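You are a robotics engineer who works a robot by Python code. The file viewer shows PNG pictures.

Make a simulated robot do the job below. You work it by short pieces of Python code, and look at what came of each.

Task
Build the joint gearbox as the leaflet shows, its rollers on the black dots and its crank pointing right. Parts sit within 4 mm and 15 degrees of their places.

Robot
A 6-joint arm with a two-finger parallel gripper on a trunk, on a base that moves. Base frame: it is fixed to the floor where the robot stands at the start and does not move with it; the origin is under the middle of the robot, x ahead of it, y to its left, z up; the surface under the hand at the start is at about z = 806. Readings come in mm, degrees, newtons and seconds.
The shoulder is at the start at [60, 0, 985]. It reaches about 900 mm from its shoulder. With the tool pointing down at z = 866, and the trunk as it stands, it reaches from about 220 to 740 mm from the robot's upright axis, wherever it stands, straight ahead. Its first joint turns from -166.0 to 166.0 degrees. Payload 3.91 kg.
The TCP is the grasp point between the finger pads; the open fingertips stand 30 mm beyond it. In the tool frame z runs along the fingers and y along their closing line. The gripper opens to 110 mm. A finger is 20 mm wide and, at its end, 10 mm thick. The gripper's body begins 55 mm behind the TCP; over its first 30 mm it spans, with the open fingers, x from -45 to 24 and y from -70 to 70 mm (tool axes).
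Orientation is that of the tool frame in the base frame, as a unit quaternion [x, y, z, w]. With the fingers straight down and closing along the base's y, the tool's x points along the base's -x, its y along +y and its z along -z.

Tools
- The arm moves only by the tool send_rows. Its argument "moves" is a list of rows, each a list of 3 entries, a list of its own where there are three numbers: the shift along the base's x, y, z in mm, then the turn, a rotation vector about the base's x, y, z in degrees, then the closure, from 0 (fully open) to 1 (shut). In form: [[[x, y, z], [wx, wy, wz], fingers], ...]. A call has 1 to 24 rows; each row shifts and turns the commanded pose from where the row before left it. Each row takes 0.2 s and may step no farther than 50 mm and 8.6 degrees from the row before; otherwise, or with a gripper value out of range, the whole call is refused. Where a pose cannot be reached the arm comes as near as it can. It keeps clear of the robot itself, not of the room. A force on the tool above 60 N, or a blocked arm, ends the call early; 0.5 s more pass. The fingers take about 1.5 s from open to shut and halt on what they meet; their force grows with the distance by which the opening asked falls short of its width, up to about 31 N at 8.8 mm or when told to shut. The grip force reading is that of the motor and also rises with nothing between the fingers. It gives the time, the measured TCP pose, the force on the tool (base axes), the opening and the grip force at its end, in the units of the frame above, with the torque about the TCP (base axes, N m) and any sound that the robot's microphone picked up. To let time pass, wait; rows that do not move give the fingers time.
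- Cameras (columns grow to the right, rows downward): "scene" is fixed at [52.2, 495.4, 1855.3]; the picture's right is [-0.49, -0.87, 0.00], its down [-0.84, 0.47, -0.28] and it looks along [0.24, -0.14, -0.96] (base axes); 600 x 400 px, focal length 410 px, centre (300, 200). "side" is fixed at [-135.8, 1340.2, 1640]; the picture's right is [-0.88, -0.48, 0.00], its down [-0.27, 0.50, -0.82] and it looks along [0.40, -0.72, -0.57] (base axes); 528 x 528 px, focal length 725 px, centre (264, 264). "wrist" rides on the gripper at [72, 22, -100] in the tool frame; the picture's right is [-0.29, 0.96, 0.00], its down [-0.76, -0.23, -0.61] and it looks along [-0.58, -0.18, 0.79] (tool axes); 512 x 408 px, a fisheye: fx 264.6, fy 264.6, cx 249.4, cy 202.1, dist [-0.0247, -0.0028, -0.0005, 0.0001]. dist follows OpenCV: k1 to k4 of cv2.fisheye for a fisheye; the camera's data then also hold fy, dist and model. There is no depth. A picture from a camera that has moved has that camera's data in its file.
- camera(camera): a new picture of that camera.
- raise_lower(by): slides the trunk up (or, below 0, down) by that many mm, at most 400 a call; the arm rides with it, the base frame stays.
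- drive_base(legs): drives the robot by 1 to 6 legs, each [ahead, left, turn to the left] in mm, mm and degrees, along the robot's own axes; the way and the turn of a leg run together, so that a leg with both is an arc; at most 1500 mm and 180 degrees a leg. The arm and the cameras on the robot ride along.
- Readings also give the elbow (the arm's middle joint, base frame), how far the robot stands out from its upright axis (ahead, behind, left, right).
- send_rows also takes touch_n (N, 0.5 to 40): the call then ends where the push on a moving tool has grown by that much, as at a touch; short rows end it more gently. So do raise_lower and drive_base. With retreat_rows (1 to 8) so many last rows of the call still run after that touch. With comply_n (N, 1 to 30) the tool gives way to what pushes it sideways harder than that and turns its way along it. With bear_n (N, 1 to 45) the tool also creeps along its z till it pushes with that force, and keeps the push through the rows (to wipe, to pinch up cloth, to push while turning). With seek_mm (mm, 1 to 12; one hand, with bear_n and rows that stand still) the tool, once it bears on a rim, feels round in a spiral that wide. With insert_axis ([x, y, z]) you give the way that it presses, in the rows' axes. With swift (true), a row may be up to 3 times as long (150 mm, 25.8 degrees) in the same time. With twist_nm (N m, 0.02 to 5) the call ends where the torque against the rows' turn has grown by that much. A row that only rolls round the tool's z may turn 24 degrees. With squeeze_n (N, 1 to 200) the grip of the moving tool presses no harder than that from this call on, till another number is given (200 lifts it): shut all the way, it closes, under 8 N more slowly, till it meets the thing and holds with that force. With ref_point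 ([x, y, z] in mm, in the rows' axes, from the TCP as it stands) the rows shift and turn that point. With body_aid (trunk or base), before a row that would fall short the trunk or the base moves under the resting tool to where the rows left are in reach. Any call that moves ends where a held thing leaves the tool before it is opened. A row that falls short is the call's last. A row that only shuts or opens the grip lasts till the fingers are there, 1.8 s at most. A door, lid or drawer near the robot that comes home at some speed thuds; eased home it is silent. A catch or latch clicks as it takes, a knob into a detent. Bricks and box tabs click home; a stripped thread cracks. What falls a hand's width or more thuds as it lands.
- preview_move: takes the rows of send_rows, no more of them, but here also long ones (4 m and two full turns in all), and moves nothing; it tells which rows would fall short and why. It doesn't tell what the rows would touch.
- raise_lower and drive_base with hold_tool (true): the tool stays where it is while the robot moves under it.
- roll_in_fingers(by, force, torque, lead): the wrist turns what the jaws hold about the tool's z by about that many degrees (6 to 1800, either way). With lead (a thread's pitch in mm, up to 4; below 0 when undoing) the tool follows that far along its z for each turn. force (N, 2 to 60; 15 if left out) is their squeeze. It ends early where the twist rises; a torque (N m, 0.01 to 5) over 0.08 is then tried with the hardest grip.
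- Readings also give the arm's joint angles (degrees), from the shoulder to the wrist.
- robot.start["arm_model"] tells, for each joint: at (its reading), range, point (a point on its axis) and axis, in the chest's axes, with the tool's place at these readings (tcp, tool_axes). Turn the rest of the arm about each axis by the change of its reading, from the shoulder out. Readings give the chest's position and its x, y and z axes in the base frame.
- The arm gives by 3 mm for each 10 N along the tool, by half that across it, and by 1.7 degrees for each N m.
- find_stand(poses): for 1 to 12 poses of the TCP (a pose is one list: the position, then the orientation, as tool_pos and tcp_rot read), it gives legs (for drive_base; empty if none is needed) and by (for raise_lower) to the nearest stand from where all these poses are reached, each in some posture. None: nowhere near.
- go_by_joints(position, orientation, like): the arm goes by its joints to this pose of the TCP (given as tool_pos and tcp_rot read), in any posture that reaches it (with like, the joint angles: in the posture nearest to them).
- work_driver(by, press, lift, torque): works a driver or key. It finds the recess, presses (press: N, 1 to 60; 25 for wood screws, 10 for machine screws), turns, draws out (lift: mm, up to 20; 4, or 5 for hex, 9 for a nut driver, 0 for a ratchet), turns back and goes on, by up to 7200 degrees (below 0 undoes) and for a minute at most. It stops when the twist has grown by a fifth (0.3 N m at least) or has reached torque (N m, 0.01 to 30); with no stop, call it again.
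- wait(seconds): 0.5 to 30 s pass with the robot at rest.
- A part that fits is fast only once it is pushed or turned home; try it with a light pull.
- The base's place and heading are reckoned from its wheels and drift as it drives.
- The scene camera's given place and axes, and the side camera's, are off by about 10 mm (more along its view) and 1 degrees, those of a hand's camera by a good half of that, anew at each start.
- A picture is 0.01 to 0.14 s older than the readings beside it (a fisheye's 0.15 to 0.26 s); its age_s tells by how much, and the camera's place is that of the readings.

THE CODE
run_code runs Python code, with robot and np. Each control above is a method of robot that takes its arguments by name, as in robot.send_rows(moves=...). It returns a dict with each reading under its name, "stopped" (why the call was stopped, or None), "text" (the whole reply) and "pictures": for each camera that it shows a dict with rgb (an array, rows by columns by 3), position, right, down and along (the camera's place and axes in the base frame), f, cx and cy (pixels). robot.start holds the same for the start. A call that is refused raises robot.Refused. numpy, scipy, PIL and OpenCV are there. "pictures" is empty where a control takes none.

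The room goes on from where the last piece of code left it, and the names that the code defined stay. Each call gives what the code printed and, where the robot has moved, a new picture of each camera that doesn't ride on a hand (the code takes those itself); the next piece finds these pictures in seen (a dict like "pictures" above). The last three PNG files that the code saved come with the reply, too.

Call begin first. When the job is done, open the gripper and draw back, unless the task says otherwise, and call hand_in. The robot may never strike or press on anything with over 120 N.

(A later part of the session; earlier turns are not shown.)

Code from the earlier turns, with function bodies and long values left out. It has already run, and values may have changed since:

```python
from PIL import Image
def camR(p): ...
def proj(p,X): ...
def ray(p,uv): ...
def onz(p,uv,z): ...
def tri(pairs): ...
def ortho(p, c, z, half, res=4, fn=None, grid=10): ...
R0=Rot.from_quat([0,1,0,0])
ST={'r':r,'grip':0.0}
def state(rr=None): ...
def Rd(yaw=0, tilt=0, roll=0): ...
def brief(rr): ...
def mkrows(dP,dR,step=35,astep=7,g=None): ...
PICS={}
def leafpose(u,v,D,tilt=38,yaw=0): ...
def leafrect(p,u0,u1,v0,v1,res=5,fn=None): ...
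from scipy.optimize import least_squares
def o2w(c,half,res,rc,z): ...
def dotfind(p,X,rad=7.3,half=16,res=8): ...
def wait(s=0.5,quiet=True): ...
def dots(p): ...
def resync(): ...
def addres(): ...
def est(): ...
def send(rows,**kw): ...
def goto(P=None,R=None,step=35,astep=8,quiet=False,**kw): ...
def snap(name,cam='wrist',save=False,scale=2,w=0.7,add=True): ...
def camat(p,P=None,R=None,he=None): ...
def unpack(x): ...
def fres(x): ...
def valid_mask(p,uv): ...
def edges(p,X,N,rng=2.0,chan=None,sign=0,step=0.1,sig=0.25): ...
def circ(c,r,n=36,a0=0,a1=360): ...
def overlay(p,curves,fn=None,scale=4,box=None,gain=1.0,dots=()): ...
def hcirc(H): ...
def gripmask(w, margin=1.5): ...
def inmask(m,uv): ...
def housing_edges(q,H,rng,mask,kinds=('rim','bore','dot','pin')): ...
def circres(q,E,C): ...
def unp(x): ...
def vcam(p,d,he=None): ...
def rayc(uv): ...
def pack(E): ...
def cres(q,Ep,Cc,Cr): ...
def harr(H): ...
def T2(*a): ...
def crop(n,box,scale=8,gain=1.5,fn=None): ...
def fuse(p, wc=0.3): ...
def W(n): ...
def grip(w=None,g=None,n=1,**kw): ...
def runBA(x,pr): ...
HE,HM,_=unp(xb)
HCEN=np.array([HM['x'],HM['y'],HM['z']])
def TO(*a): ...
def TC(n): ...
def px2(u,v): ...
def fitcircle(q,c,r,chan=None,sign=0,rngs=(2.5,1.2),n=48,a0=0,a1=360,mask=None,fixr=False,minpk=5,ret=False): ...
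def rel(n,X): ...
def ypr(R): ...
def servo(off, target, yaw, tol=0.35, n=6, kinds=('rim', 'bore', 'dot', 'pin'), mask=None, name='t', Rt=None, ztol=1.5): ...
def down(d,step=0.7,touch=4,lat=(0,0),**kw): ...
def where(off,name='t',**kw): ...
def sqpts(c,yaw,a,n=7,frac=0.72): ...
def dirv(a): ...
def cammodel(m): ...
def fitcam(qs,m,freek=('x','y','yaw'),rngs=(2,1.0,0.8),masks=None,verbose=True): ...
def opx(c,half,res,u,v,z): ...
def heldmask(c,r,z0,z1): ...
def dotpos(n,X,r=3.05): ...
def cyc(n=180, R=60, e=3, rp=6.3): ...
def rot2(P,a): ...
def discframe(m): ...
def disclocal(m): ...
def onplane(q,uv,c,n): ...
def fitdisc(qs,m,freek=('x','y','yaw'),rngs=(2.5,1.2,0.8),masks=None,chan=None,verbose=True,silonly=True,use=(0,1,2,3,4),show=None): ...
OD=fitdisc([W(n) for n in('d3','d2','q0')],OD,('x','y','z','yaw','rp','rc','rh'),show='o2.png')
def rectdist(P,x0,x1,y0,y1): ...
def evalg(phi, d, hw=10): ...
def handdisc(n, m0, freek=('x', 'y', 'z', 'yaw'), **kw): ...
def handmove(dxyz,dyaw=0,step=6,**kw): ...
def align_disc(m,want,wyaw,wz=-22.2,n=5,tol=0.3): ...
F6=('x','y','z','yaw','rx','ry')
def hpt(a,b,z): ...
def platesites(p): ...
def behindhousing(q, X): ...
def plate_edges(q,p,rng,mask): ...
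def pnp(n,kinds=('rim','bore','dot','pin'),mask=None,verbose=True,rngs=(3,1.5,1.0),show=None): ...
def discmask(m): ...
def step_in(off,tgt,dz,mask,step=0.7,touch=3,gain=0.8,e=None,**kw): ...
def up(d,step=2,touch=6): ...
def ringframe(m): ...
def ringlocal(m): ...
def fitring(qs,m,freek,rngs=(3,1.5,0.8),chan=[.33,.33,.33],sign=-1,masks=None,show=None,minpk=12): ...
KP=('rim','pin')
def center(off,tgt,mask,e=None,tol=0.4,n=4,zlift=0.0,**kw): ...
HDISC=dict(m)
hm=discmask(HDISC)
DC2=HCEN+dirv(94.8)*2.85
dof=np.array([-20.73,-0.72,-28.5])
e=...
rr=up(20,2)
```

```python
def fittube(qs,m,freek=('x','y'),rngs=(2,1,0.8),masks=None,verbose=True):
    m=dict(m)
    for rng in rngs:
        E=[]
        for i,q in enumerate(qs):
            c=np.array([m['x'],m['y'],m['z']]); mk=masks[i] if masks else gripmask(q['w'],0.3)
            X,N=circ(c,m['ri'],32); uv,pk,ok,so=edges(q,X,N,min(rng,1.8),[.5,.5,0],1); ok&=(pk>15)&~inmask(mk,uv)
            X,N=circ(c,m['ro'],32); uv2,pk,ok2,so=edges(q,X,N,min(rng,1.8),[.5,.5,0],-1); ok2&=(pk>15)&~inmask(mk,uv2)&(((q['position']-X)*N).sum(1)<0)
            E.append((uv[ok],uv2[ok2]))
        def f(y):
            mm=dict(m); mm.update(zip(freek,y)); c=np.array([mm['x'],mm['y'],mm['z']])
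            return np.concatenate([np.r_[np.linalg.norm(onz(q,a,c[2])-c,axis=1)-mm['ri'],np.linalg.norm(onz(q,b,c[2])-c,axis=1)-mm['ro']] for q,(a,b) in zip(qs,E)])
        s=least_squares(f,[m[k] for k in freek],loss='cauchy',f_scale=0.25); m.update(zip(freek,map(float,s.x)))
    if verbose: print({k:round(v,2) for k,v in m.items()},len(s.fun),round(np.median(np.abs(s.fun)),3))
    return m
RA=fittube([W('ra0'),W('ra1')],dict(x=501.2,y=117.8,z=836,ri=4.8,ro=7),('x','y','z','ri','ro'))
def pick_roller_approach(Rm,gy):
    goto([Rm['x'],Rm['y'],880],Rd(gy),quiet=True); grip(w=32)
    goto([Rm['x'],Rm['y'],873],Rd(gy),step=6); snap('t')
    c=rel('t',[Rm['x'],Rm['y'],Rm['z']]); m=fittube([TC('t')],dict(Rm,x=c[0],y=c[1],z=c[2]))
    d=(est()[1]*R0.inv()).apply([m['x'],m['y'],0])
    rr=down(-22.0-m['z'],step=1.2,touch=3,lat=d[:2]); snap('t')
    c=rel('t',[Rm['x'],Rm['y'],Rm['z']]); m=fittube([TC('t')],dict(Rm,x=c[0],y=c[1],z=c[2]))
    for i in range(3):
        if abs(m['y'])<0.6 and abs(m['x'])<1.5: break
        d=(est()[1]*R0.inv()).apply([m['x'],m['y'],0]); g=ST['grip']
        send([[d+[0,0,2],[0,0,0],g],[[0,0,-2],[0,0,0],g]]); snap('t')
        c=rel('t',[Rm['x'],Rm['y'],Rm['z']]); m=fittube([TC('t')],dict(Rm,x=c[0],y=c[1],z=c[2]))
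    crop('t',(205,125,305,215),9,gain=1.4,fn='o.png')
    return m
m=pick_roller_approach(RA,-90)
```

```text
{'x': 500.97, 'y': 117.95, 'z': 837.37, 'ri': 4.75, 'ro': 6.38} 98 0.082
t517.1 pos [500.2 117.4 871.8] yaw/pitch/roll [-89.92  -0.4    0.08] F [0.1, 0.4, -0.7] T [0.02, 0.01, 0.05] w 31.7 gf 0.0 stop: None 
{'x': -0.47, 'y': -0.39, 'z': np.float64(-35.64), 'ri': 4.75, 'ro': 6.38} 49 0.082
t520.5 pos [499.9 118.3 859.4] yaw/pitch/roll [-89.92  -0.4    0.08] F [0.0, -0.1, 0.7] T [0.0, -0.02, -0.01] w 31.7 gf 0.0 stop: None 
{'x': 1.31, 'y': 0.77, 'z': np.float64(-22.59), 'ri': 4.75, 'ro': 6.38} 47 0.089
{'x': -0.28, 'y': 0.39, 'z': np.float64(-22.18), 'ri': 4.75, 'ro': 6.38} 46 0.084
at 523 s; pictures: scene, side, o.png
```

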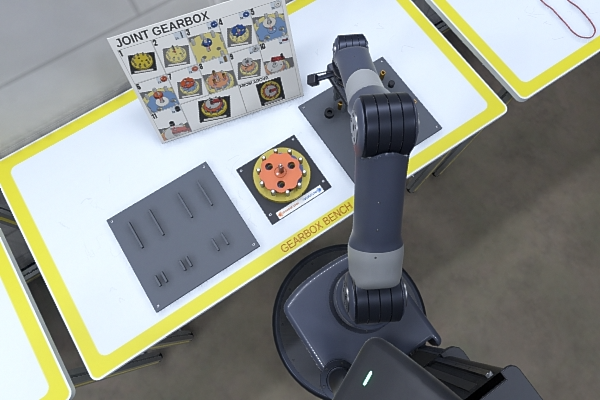

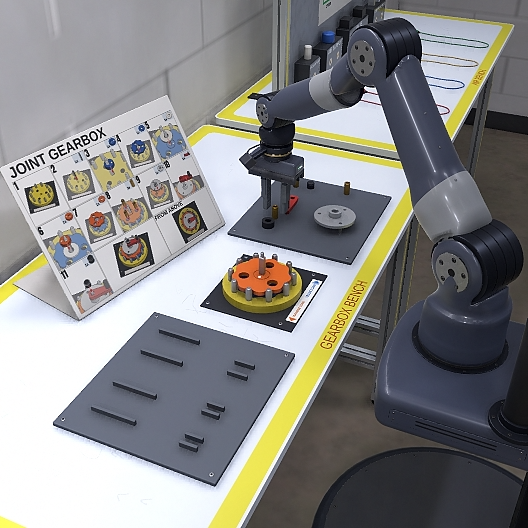

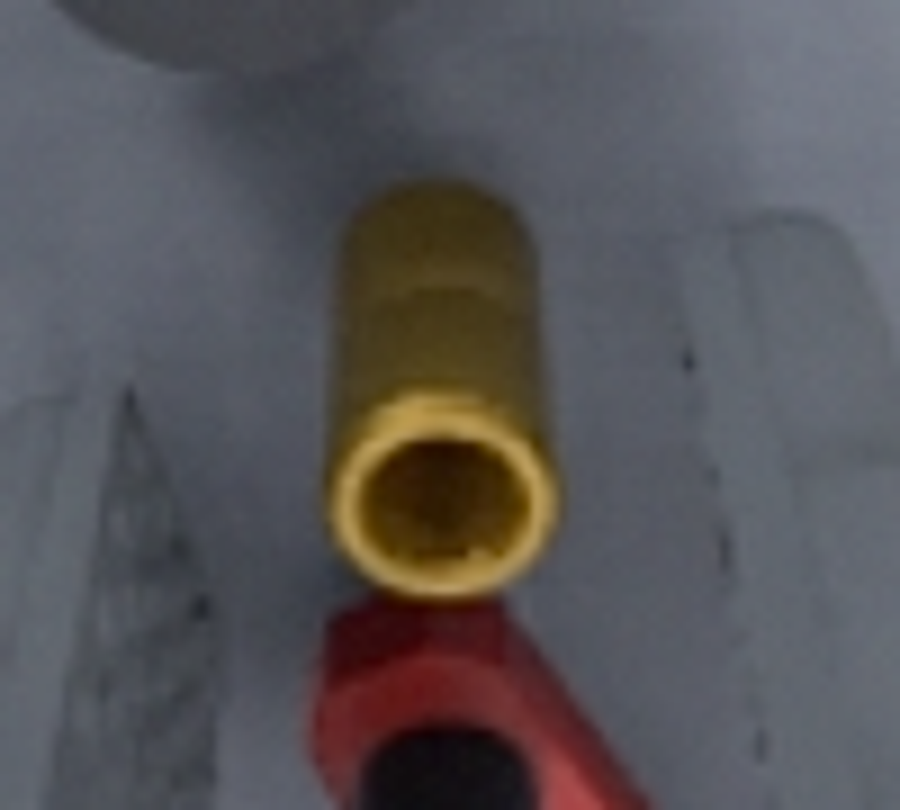

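```python
def grab_roller(m,name):
    brief(grip(g=1.0,squeeze_n=5)); brief(grip(g=1.0,squeeze_n=20,n=2))
    snap('t'); m=fittube([TC('t')],dict(m,y=0))
    zt=fuse(PICS['t'])[0][2]
    goto(est()[0]+[0,0,45],step=8); snap(name); m=fittube([TC(name)],m)
    c,r,uv=fitcircle(TC(name),(m['x'],m['y'],m['z']-29.3),6.8,[.5,.5,-1],-1,rngs=(1.8,1.0),n=30,a0=85,a1=245,ret=True,minpk=3)
    print('foot',c,r,len(uv),'tcp z at grip',zt)
    overlay(TC(name),[circ(c,r)[0],circ((m['x'],m['y'],m['z']),m['ri'])[0]],'o.png',12,dots=uv,gain=1.4)
    return m,c
m,cf=grab_roller(m,'ra2')
```

```text
t524.7 pos [499.8 117.1 858.9] yaw/pitch/roll [-89.84  -0.32  -0.16] F [-0.4, -0.5, 0.4] T [-0.01, 0.02, 0.01] w 13.2 gf 6.4 stop: None 
t525.5 pos [500.6 116.5 859.3] yaw/pitch/roll [-89.84  -0.32  -0.16] F [0.4, 0.6, 0.6] T [0.05, -0.02, 0.0] w 12.9 gf 17.3 stop: None 
{'x': -0.29, 'y': -0.3, 'z': np.float64(-22.18), 'ri': 4.75, 'ro': 6.38} 20 0.087
t527.7 pos [499.4 117.7 906.4] yaw/pitch/roll [-89.84  -0.32  -0.16] F [0.6, 0.3, -0.4] T [0.02, -0.01, 0.03] w 12.9 gf 17.9 stop: None 
{'x': -0.32, 'y': -0.33, 'z': np.float64(-22.18), 'ri': 4.75, 'ro': 6.38} 20 0.094
foot [ -0.77  -0.03 -51.48] 6.505703929206611 30 tcp z at grip 859.6390790323051
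at 528 s; pictures: scene, side, o.png
```

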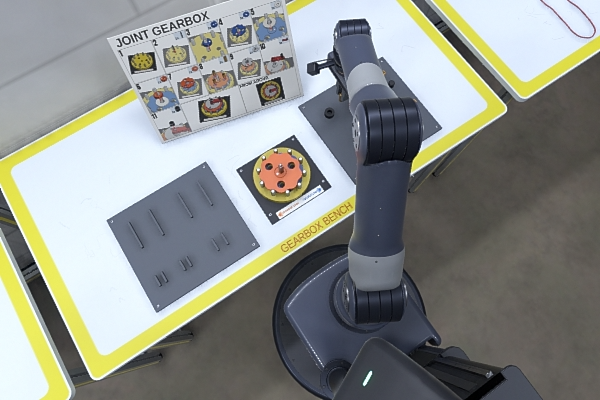

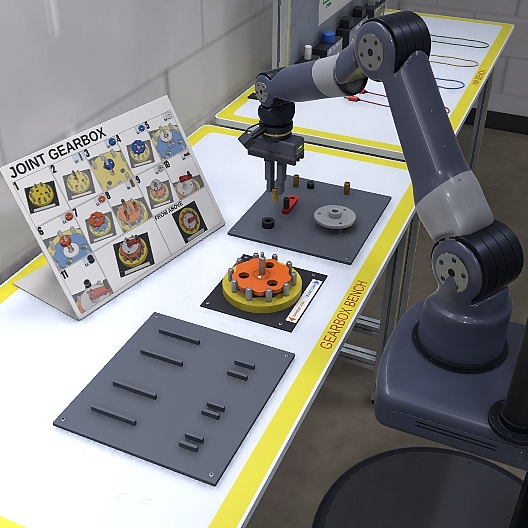

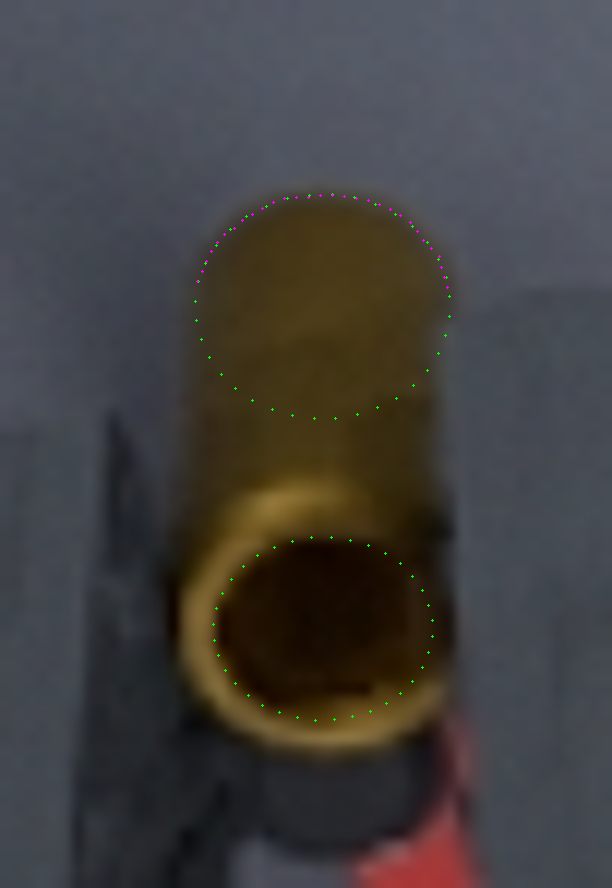

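```python
MID=np.array([401.9,357.0,HCEN[2]])
def seat(k): return MID+34*dirv(HM['ph']-0.1+120*k)
def place_roller_approach(k,fy,rof):
    hm=heldmask((0,0),7,-22,-53); T=seat(k)
    goto([est()[0][0],est()[0][1],960],quiet=True,step=25)
    P0=est()[0]; y0=ypr(est()[1])[0]
    goto([(P0[0]+T[0])/2,(P0[1]+T[1])/2,960],Rd((y0+fy)/2),quiet=True)
    goto([T[0],T[1],960],Rd(fy),quiet=True); e=where(rof,mask=hm,kinds=KP)+HCEN-T
    rr=down(e[2]-30,step=5,touch=3,lat=-e[:2])
    if rr['stopped']: return None,None
    P,R,e=servo(rof,T+[0,0,23],fy,mask=hm,tol=0.6,kinds=KP,n=4); e=-e; e[2]+=23
    crop('t',(195,105,315,215),8,gain=1.2,fn='o.png')
    return e,hm
rof=np.array([-0.4,-0.15,-52.5])
e,hm=place_roller_approach(1,-145.6,rof)
rr,e=step_in(rof,seat(1),e[2]-11,hm,e=e,step=0.7,touch=2.5,kinds=KP)
crop('t',(195,105,315,215),8,gain=1.2,fn='o2.png');
```

```text
point vs housing centre [27.76 19.86 86.46] ypr [-145.59   -0.14    0.22] meanF [0.24, 0.24, 0.22] T [0.0, 0.02, -0.01] w 12.9
t535.7 pos [429.2 375.7 904.9] yaw/pitch/roll [-145.56   -0.18    0.19] F [-0.6, -0.8, -0.2] T [-0.03, -0.01, -0.02] w 12.9 gf 17.2 stop: None 
 servo err [ 0.21  0.09 -8.25] rot [ 0.27 -0.07  0.01]
 servo err [ 0.13 -1.12 -0.52] rot [ 0.28 -0.11 -0.04]
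 servo err [-0.7   0.36  0.8 ] rot [ 0.3  -0.09 -0.04]
 servo err [ 0.5  -0.52 -0.12] rot [-0.35 -0.23 -0.05]
t544.8 pos [431.  375.8 883.8] yaw/pitch/roll [-145.45   -0.01   -0.36] F [-0.5, -0.4, -0.5] T [-0.03, 0.02, 0.0] w 12.9 gf 17.6 stop: None 
  point vs housing centre [28.44 19.27 10.84] ypr [-145.59   -0.04   -0.4 ] meanF [0.08, -0.25, -0.13] T [0.01, 0.0, -0.03] w 12.9
  err to seat [ 0.52 -0.02 10.84]
at 546 s; pictures: scene, side, o.png, o2.png
```

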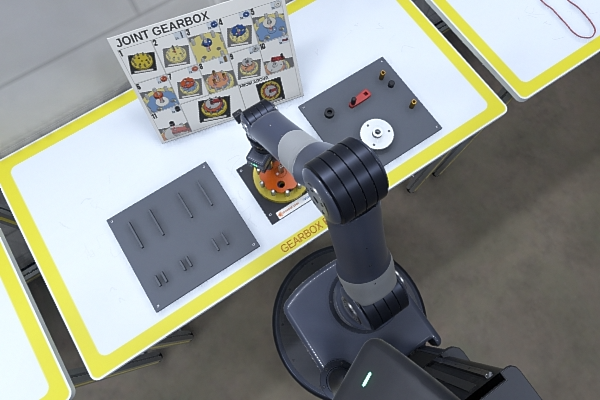

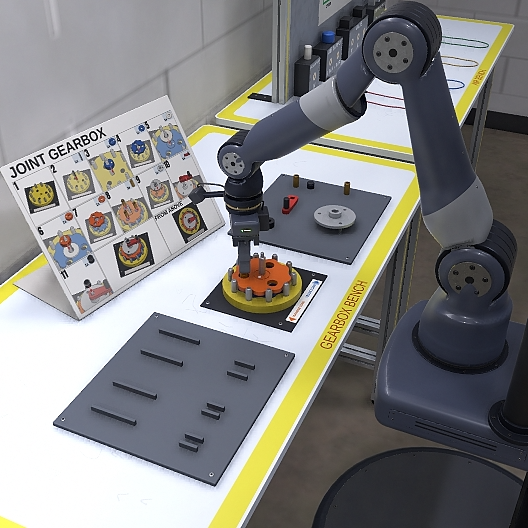

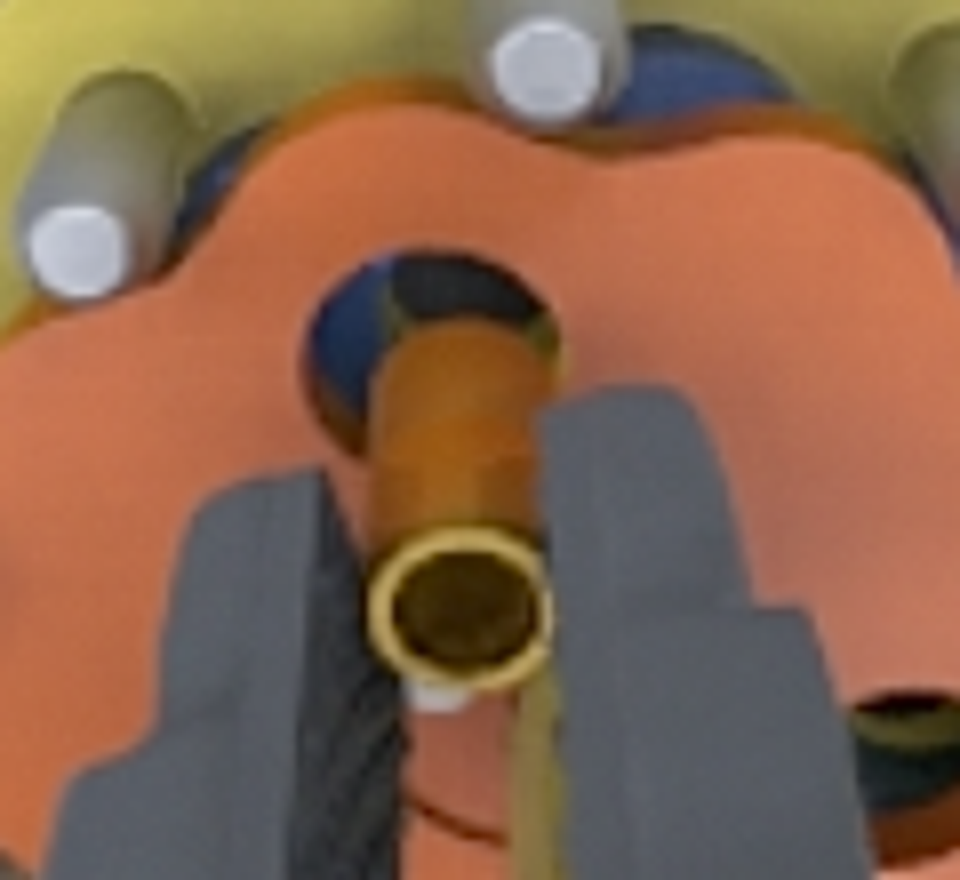

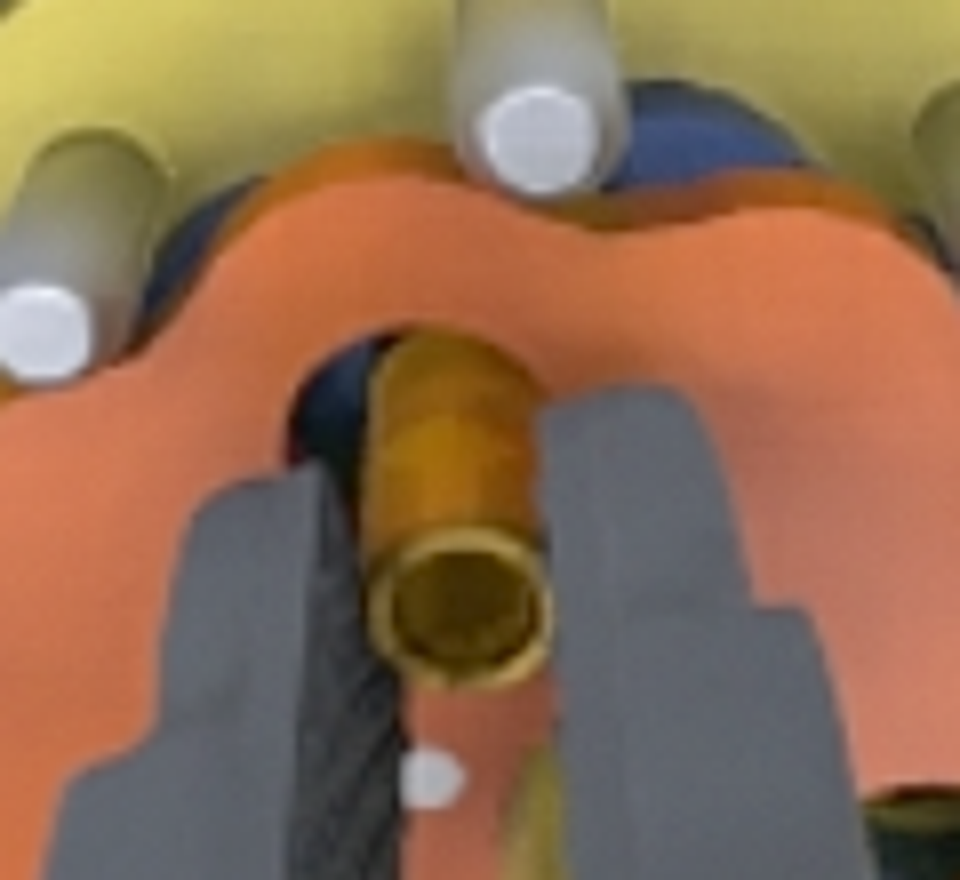

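```python
rr,e=step_in(rof,seat(1),6.5,hm,e=e,step=0.5,touch=2.5,kinds=KP)
if not rr['stopped']: rr,e=step_in(rof,seat(1),e[2]+2.5,hm,e=e,step=0.5,touch=2.5,kinds=KP)
fittube([TC('t')],m); crop('t',(195,105,315,215),8,gain=1.2,fn='o2.png');
```

```text
t548.3 pos [429.4 374.9 876.2] yaw/pitch/roll [-145.45   -0.01   -0.36] F [-1.6, 1.0, -0.6] T [0.04, 0.0, 0.0] w 12.9 gf 17.0 stop: None 
  point vs housing centre [27.75 19.41  4.32] ypr [-145.56   -0.02   -0.42] meanF [-0.1, -0.17, -0.07] T [-0.02, 0.01, -0.02] w 12.9
  err to seat [-0.17  0.12  4.32]
t552.1 pos [428.4 373.4 871. ] yaw/pitch/roll [-145.45   -0.01   -0.36] F [-0.8, 0.5, 1.4] T [0.02, 0.02, -0.01] w 12.9 gf 17.0 stop: None 
  point vs housing centre [27.16 18.52 -1.69] ypr [-145.55   -0.01   -0.45] meanF [-0.14, 0.51, 1.8] T [0.03, 0.0, -0.01] w 12.9
  err to seat [-0.76 -0.78 -1.69]
{'x': -0.25, 'y': -0.3, 'z': np.float64(-22.18), 'ri': 4.75, 'ro': 6.38} 18 0.107
at 553 s; pictures: scene, side, o2.png
```

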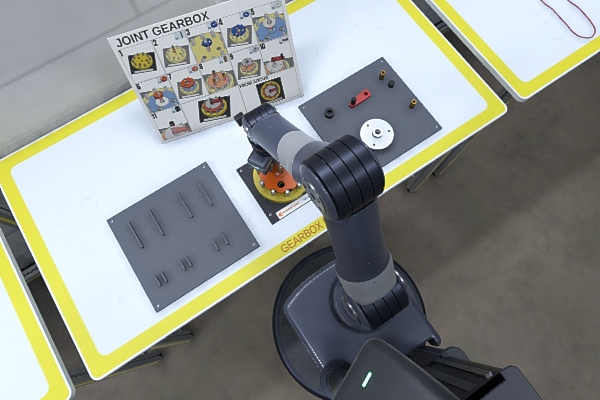

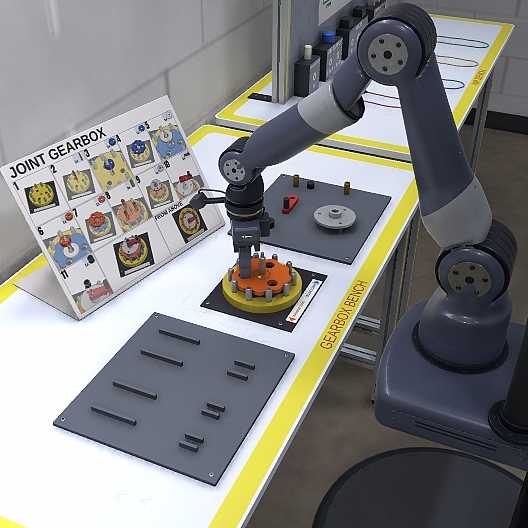

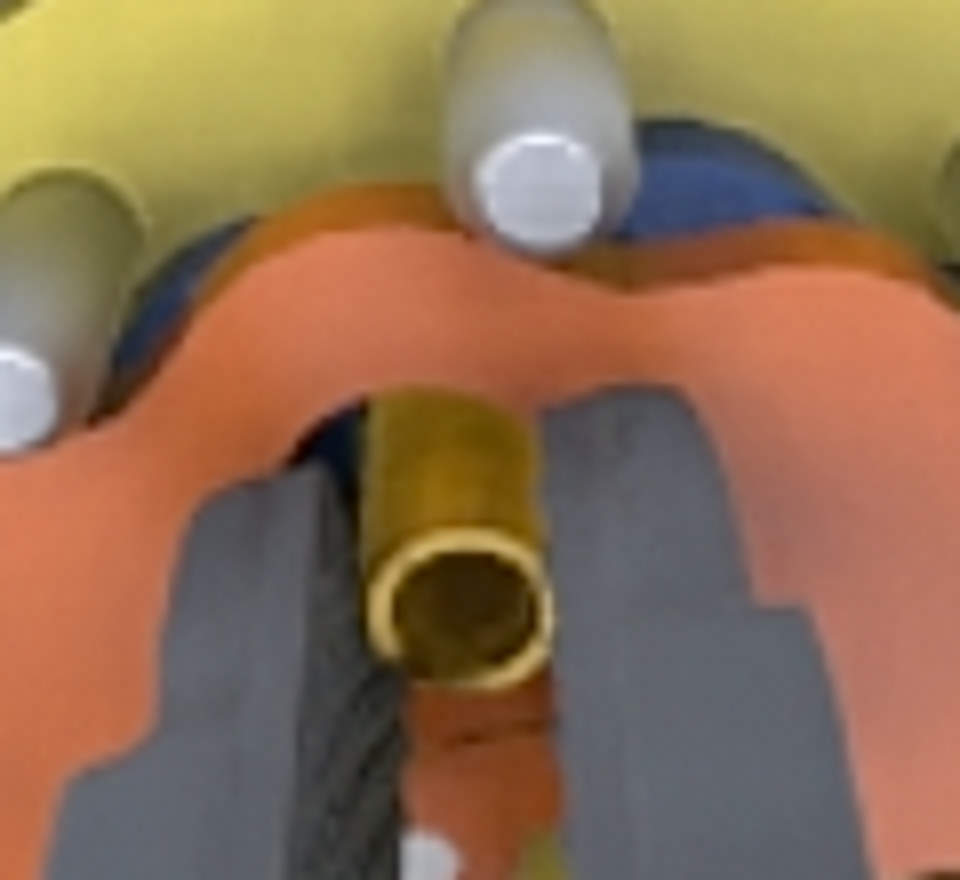

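```python
def release_roller(rof,T,hm,e):
    g=ST['grip']
    for i in range(5):
        if np.linalg.norm(e[:2])<0.4 and e[2]<1.3 and e[2]>-0.4: break
        send([[[-e[0],-e[1],2.0],[0,0,0],g],[[0,0,-2.0+0.5-e[2]],[0,0,0],g]]); e=where(rof,mask=hm,kinds=KP)+HCEN-T; print('   err',e)
    brief(grip(w=22,n=2)); up(14,2); goto(est()[0]+[0,0,45],step=20,quiet=True); grip(w=70)
    snap('t'); pnp('t',kinds=KP)
    mm=fittube([W('t')],dict(RA,x=T[0],y=T[1],z=T[2]+29.3)); print('roller vs seat',mm['x']-T[0],mm['y']-T[1]); crop('t',(130,20,380,220),4,gain=1.2,fn='o2.png')
rof[2]=-50.9; e[2]+=1.6
release_roller(rof,seat(1),hm,e)
```

```text
point vs housing centre [28.34 19.55 -0.16] ypr [-145.57    0.     -0.41] meanF [-0.3, 0.48, 1.37] T [0.03, -0.03, -0.04] w 12.9
   err [ 0.42  0.25 -0.16]
  point vs housing centre [27.85 19.02  0.49] ypr [-145.57   -0.01   -0.42] meanF [0.02, 0.36, -0.01] T [0.03, -0.01, 0.0] w 12.9
   err [-0.07 -0.28  0.49]
t556.4 pos [430.2 374.7 870.5] yaw/pitch/roll [-145.45    0.14   -0.08] F [0.3, 0.4, 0.0] T [-0.02, -0.01, 0.01] w 21.8 gf 0.1 stop: None 
t558.3 pos [430.1 376.5 885. ] yaw/pitch/roll [-145.45    0.11    0.03] F [-0.6, 1.7, -0.7] T [-0.01, 0.03, -0.03] w 21.8 gf 0.0 stop: None 
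t pnp [430.28 375.61 929.86] [-145.56   -0.12   -0.42] d [-0.42 -0.62 -0.16  0.01  0.14 -0.  ] n 205 82 med 0.13 sd [0.13 0.14 0.11]
{'x': 430.58, 'y': 375.84, 'z': np.float64(849.62), 'ri': 4.75, 'ro': 6.38} 44 0.085
roller vs seat 0.5987942016361103 -0.3371548463896943
at 561 s; pictures: scene, side, o2.png
```

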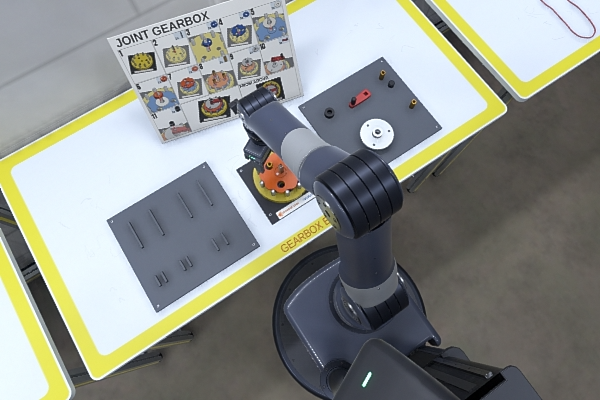

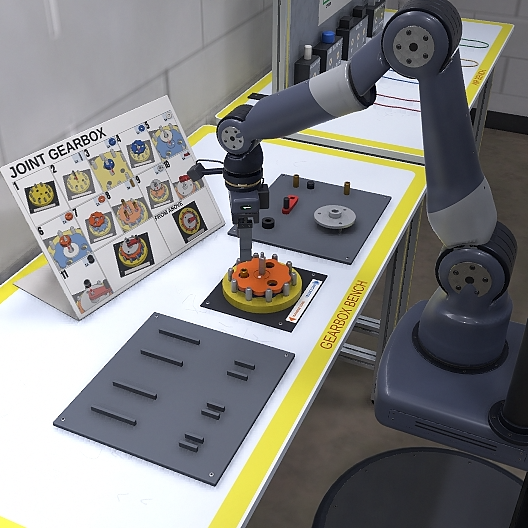

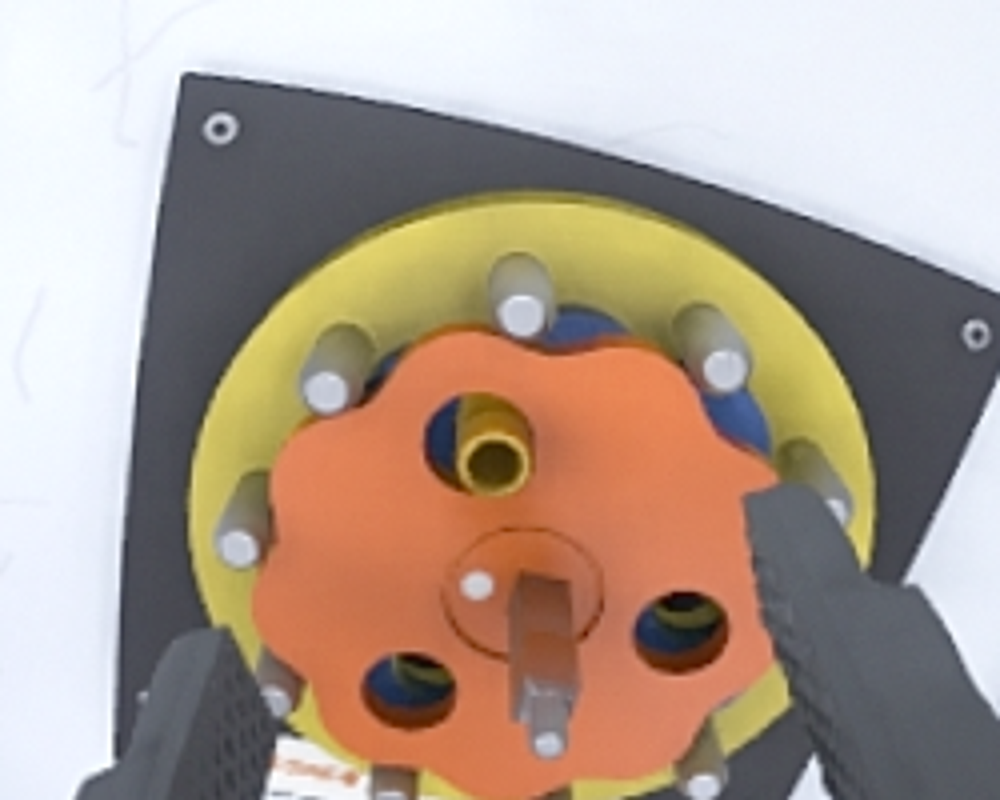

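```python
goto([430,330,960],Rd(-90),quiet=True); goto([410,0,950],Rd(-30),quiet=True); grip(w=50)
goto([407,-61,895],Rd(-25)); snap('rc0')
RC=fittube([W('rc0')],dict(RA,x=406.5,y=-60.5,z=837),rngs=(3,2,1))
Image.fromarray(np.clip(ortho(W('rc0'),(407,-61),837,30,9)*1.4,0,255).astype(np.uint8)).save('o2.png')
m=pick_roller_approach(RC,-25)
```

```text
t569.0 pos [406.9 -59.  893.9] yaw/pitch/roll [-25.18   0.01   0.58] F [0.2, 0.2, 0.2] T [-0.02, -0.01, -0.01] w 50.4 gf 0.0 stop: None 
{'x': 405.27, 'y': -61.56, 'z': 837, 'ri': 4.75, 'ro': 6.38} 49 0.057
t572.0 pos [405.7 -61.5 872.8] yaw/pitch/roll [-25.29  -0.21   0.63] F [-0.1, 0.0, 0.1] T [0.03, 0.0, 0.01] w 32.3 gf 0.0 stop: None 
{'x': 0.13, 'y': -0.49, 'z': np.float64(-36.19), 'ri': 4.75, 'ro': 6.38} 49 0.079
t575.4 pos [405.9 -61.6 857.9] yaw/pitch/roll [-25.29  -0.21   0.63] F [0.2, -0.1, 0.0] T [0.02, -0.02, 0.0] w 32.3 gf 0.0 stop: None 
{'x': -0.31, 'y': 0.38, 'z': np.float64(-21.3), 'ri': 4.75, 'ro': 6.38} 49 0.11
at 576 s; pictures: scene, side, o2.png, o.png
```

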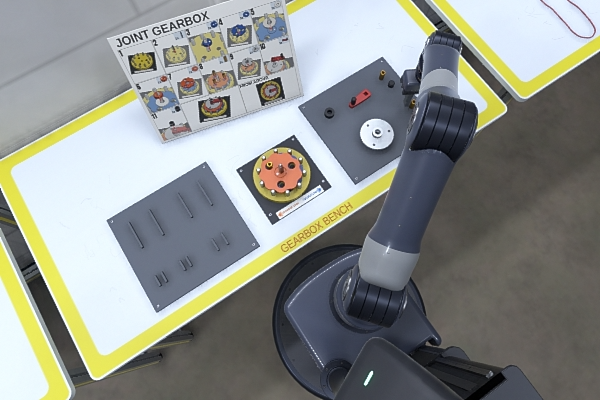

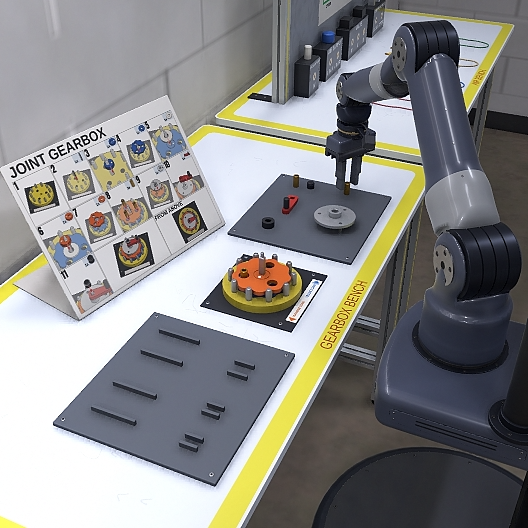

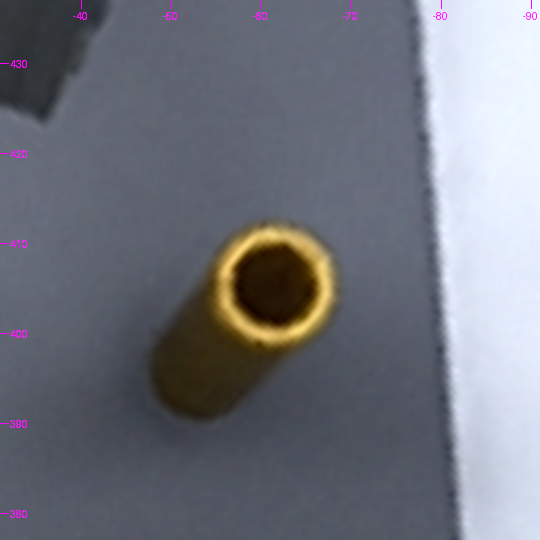

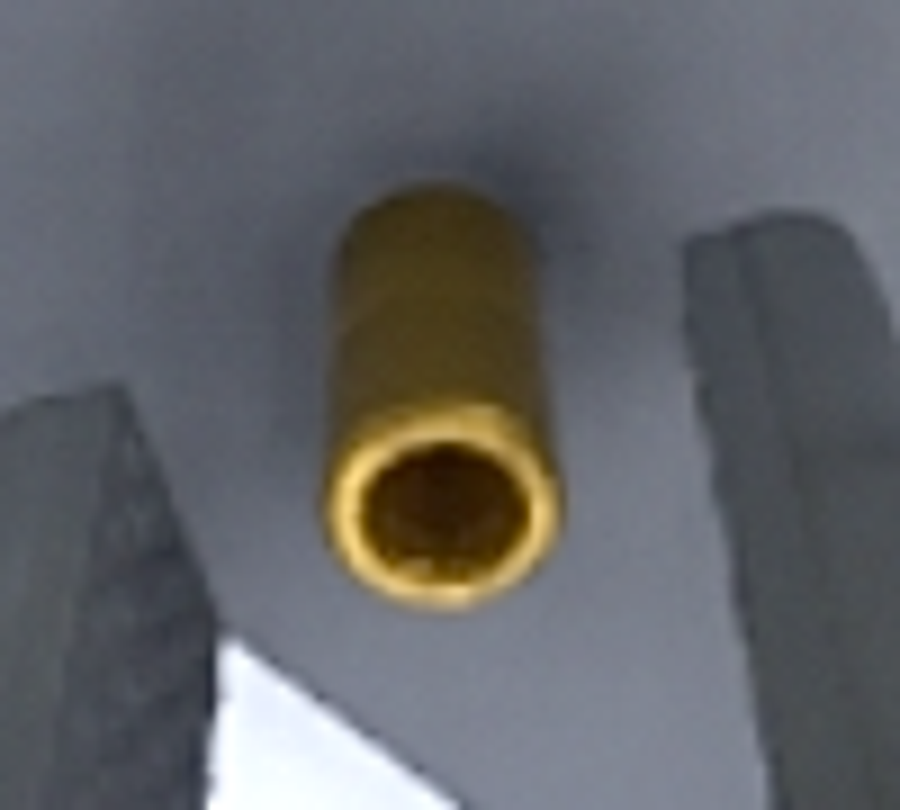

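```python
send([[[0,0,3],[0,0,0],ST['grip']],[[0,0,-1.8],[0,0,0],ST['grip']]]); snap('t')
c=rel('t',[RC['x'],RC['y'],RC['z']]); m=fittube([TC('t')],dict(RC,x=c[0],y=c[1],z=c[2]))
assert abs(m['y'])<1.3
m,cf=grab_roller(m,'rc2')
rof=np.array([(m['x']+cf[0])/2,(m['y']+cf[1])/2,m['z']-28.8]); print(rof)
e,hm=place_roller_approach(2,-25.6,rof)
rr,e=step_in(rof,seat(2),e[2]-11,hm,e=e,step=0.7,touch=2.5,kinds=KP)
crop('t',(195,105,315,215),8,gain=1.2,fn='o2.png');
```

```text
{'x': -0.11, 'y': 0.65, 'z': np.float64(-22.36), 'ri': 4.75, 'ro': 6.38} 49 0.097
t579.7 pos [405.3 -62.1 859.4] yaw/pitch/roll [-25.18  -0.32   0.66] F [0.7, -0.1, 1.7] T [0.02, 0.01, -0.04] w 13.5 gf 6.0 stop: None 
t580.2 pos [405.2 -61.9 859.4] yaw/pitch/roll [-25.18  -0.42   0.21] F [0.2, -0.2, 1.8] T [0.02, -0.03, -0.03] w 13.3 gf 17.3 stop: None 
{'x': -0.13, 'y': -0.01, 'z': np.float64(-22.36), 'ri': 4.75, 'ro': 6.38} 23 0.095
t582.5 pos [404.6 -61.3 904.9] yaw/pitch/roll [-25.18  -0.42   0.21] F [-0.7, 0.2, -1.0] T [0.0, -0.03, 0.03] w 13.3 gf 17.9 stop: None 
{'x': -0.07, 'y': -0.06, 'z': np.float64(-22.36), 'ri': 4.75, 'ro': 6.38} 17 0.11
foot [ -0.5   -0.18 -51.66] 6.657272720611943 30 tcp z at grip 860.0373109669015
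[ -0.28  -0.12 -51.16]
  point vs housing centre [-31.18  15.36  87.1 ] ypr [-25.76  -0.32   0.46] meanF [-0.05, 0.12, -0.27] T [-0.01, -0.01, 0.03] w 13.3
t592.0 pos [372.7 372.1 901.6] yaw/pitch/roll [-25.66  -0.26   0.41] F [0.0, -0.6, -0.1] T [-0.02, -0.04, 0.0] w 13.3 gf 17.4 stop: None 
 servo err [-0.58 -0.85 -7.57] rot [-0.23  0.5   0.17]
 servo err [ 0.1   0.05 -0.16] rot [-0.01 -0.17  0.14]
t597.9 pos [371.4 371.2 881.6] yaw/pitch/roll [-25.77   0.2   -0.16] F [-0.5, 0.3, 0.6] T [0.02, -0.01, 0.01] w 13.3 gf 17.2 stop: None 
  point vs housing centre [-30.66  14.73  10.61] ypr [-25.74   0.19  -0.07] meanF [0.13, 0.1, -0.14] T [0.02, 0.03, 0.02] w 13.3
  err to seat [ 0.14 -0.12 10.61]
at 599 s; pictures: scene, side, o.png, o2.png
```

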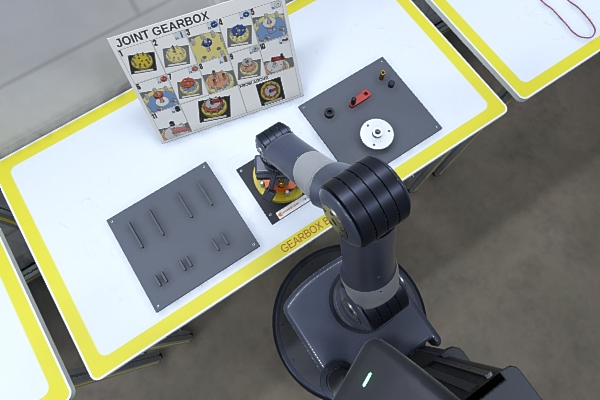

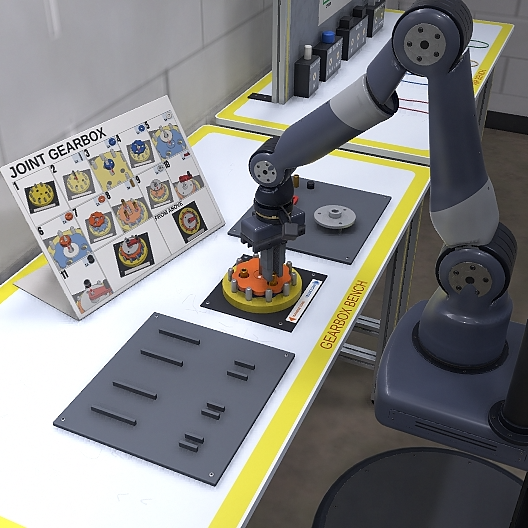

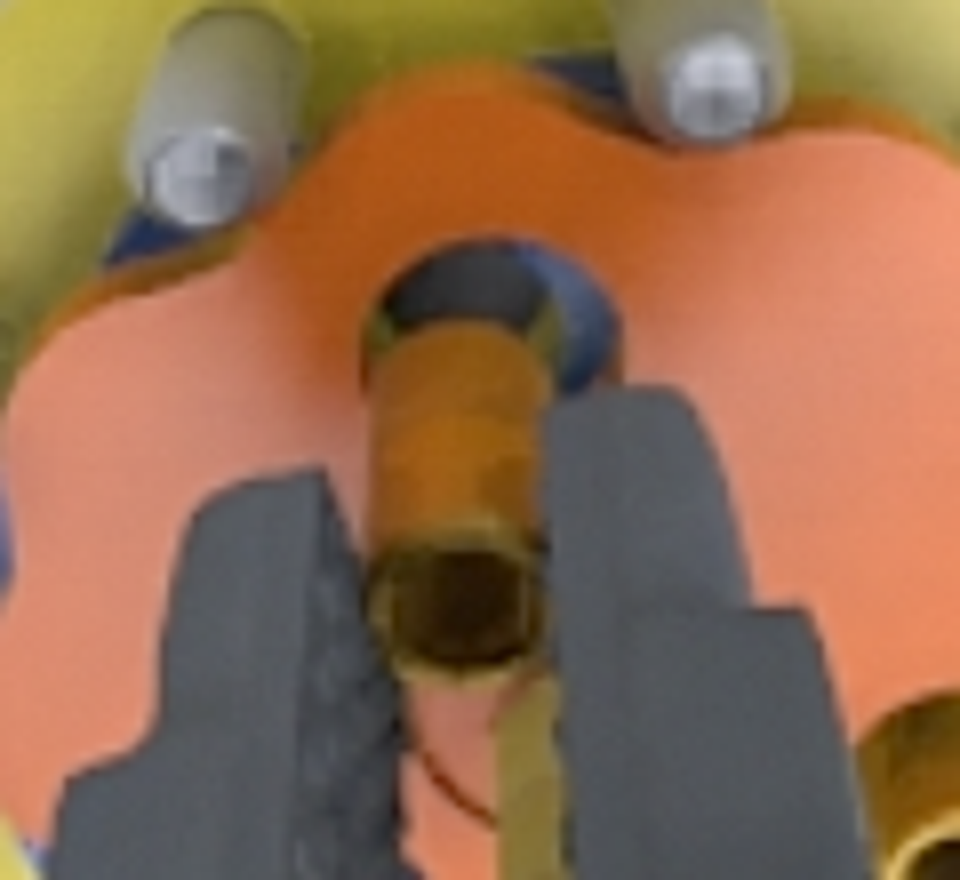

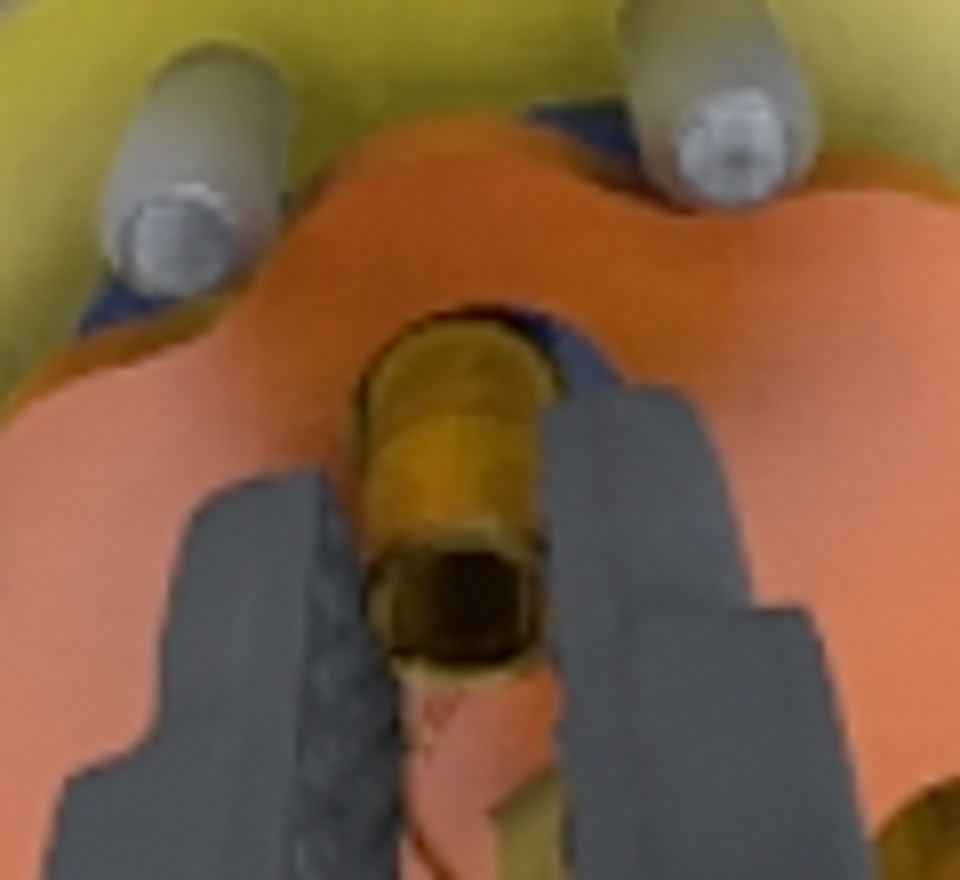

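```python
rr,e=step_in(rof,seat(2),6.5,hm,e=e,step=0.5,touch=2.5,kinds=KP)
if not rr['stopped']: rr,e=step_in(rof,seat(2),e[2]+1.8,hm,e=e,step=0.5,touch=2.5,kinds=KP)
if e[2]<1.5:
    if ST['r']['mean force'][2]>0.7 or rr['stopped']: rof[2]-=e[2]; e[2]=0
    release_roller(rof,seat(2),hm,e); PICS['k2']=PICS['t']
    fittube([W('t')],dict(RA,x=seat(1)[0],y=seat(1)[1],z=HCEN[2]+29)); print(seat(1))
```

```text
t601.4 pos [371.5 371.4 875.5] yaw/pitch/roll [-25.77   0.2   -0.16] F [0.3, 0.8, -0.6] T [0.02, 0.02, -0.01] w 13.3 gf 17.3 stop: None 
  point vs housing centre [-31.3   14.44   3.99] ypr [-25.76   0.16  -0.09] meanF [0.19, 0.19, -0.4] T [-0.03, -0.01, 0.0] w 13.3
  err to seat [-0.5  -0.41  3.99]
t604.8 pos [372.9 370.7 870.4] yaw/pitch/roll [-25.77   0.22  -0.05] F [0.6, 0.1, 1.7] T [0.03, -0.02, -0.03] w 13.3 gf 17.7 stop: stopped in row 11: the force on the tool changed by as much as was asked; the commanded pose now lies on the row's line, as far along as the tool got 
  point vs housing centre [-30.14  14.57   0.03] ypr [-25.77   0.14  -0.02] meanF [0.3, 0.46, 1.7] T [0.03, -0.03, -0.01] w 13.3
  err to seat [ 0.66 -0.28  0.03]
  point vs housing centre [-30.9   14.95   0.73] ypr [-25.77   0.16  -0.08] meanF [0.11, 0.05, -0.28] T [-0.01, -0.03, 0.01] w 13.3
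   err [-0.1   0.1   0.73]
t607.6 pos [373.4 371.3 872. ] yaw/pitch/roll [-25.77   0.2   -0.16] F [0.1, -0.1, 0.5] T [-0.04, -0.02, 0.01] w 21.9 gf 0.1 stop: None 
t609.4 pos [369.8 371.4 886.2] yaw/pitch/roll [-25.77   0.2   -0.16] F [0.4, -0.2, -1.0] T [0.06, -0.01, -0.01] w 21.9 gf 0.0 stop: None 
t pnp [371.16 372.72 932.39] [-25.73   0.18  -0.21] d [-0.31  0.01  0.26 -0.04 -0.    0.02] n 239 108 med 0.14 sd [0.13 0.13 0.11]
{'x': 370.71, 'y': 372.1, 'z': np.float64(849.62), 'ri': 4.75, 'ro': 6.38} 49 0.112
roller vs seat -0.5496023223136035 0.3724102304904022
{'x': 431.5, 'y': 375.65, 'z': np.float64(849.32), 'ri': 4.75, 'ro': 6.38} 41 0.132
[429.98 376.18 820.32]
at 613 s; pictures: scene, side, o2.png
```

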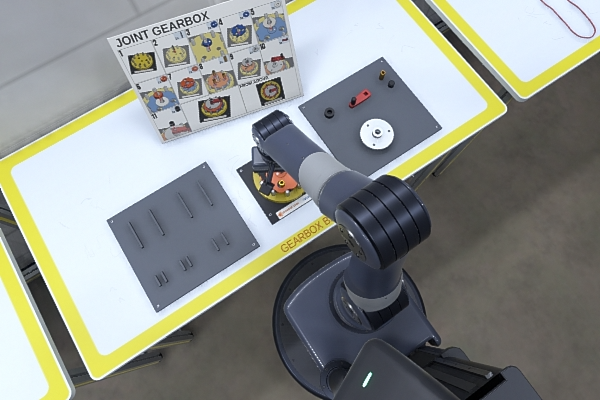

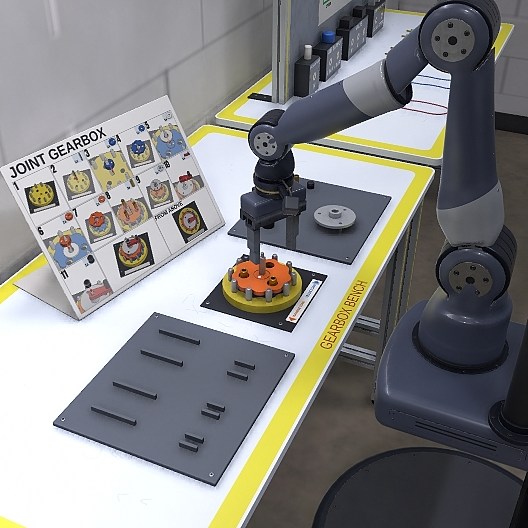

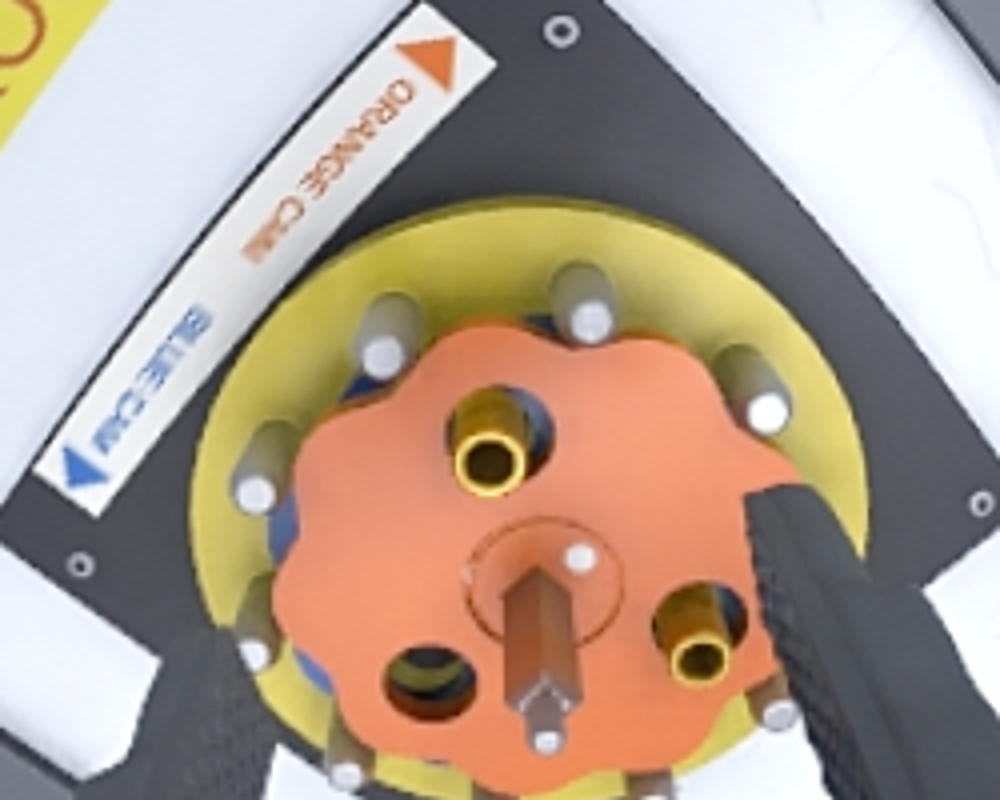

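```python
goto([400,340,960],Rd(-25),quiet=True); goto([520,0,950],Rd(-40),quiet=True); grip(w=50)
goto([526,-36,895],Rd(-70)); snap('rb0')
RB=fittube([W('rb0')],dict(RA,x=526,y=-36,z=838),rngs=(3,2,1))
Image.fromarray(np.clip(ortho(W('rb0'),(520,-36),838,40,9)*1.4,0,255).astype(np.uint8)).save('o2.png')
m=pick_roller_approach(RB,-70)
```

```text
t618.9 pos [523.8 -35.6 895. ] yaw/pitch/roll [-69.64   0.16   0.03] F [-0.5, 0.2, 0.6] T [-0.01, 0.01, 0.0] w 50.2 gf 0.1 stop: None 
{'x': 525.15, 'y': -35.26, 'z': 838, 'ri': 4.75, 'ro': 6.38} 48 0.06
t621.9 pos [522.8 -35.5 872.5] yaw/pitch/roll [-69.64   0.13   0.19] F [0.1, -0.4, 0.0] T [0.0, -0.02, 0.02] w 32.1 gf 0.1 stop: None 
{'x': 0.75, 'y': 0.73, 'z': np.float64(-34.69), 'ri': 4.75, 'ro': 6.38} 49 0.048
t625.2 pos [524.3 -35.8 861.6] yaw/pitch/roll [-69.64   0.13   0.19] F [0.3, -0.2, -0.9] T [0.02, 0.02, -0.02] w 32.1 gf 0.0 stop: None 
{'x': 0.12, 'y': -0.09, 'z': np.float64(-23.02), 'ri': 4.75, 'ro': 6.38} 46 0.076
at 626 s; pictures: scene, side, o2.png, o.png
```

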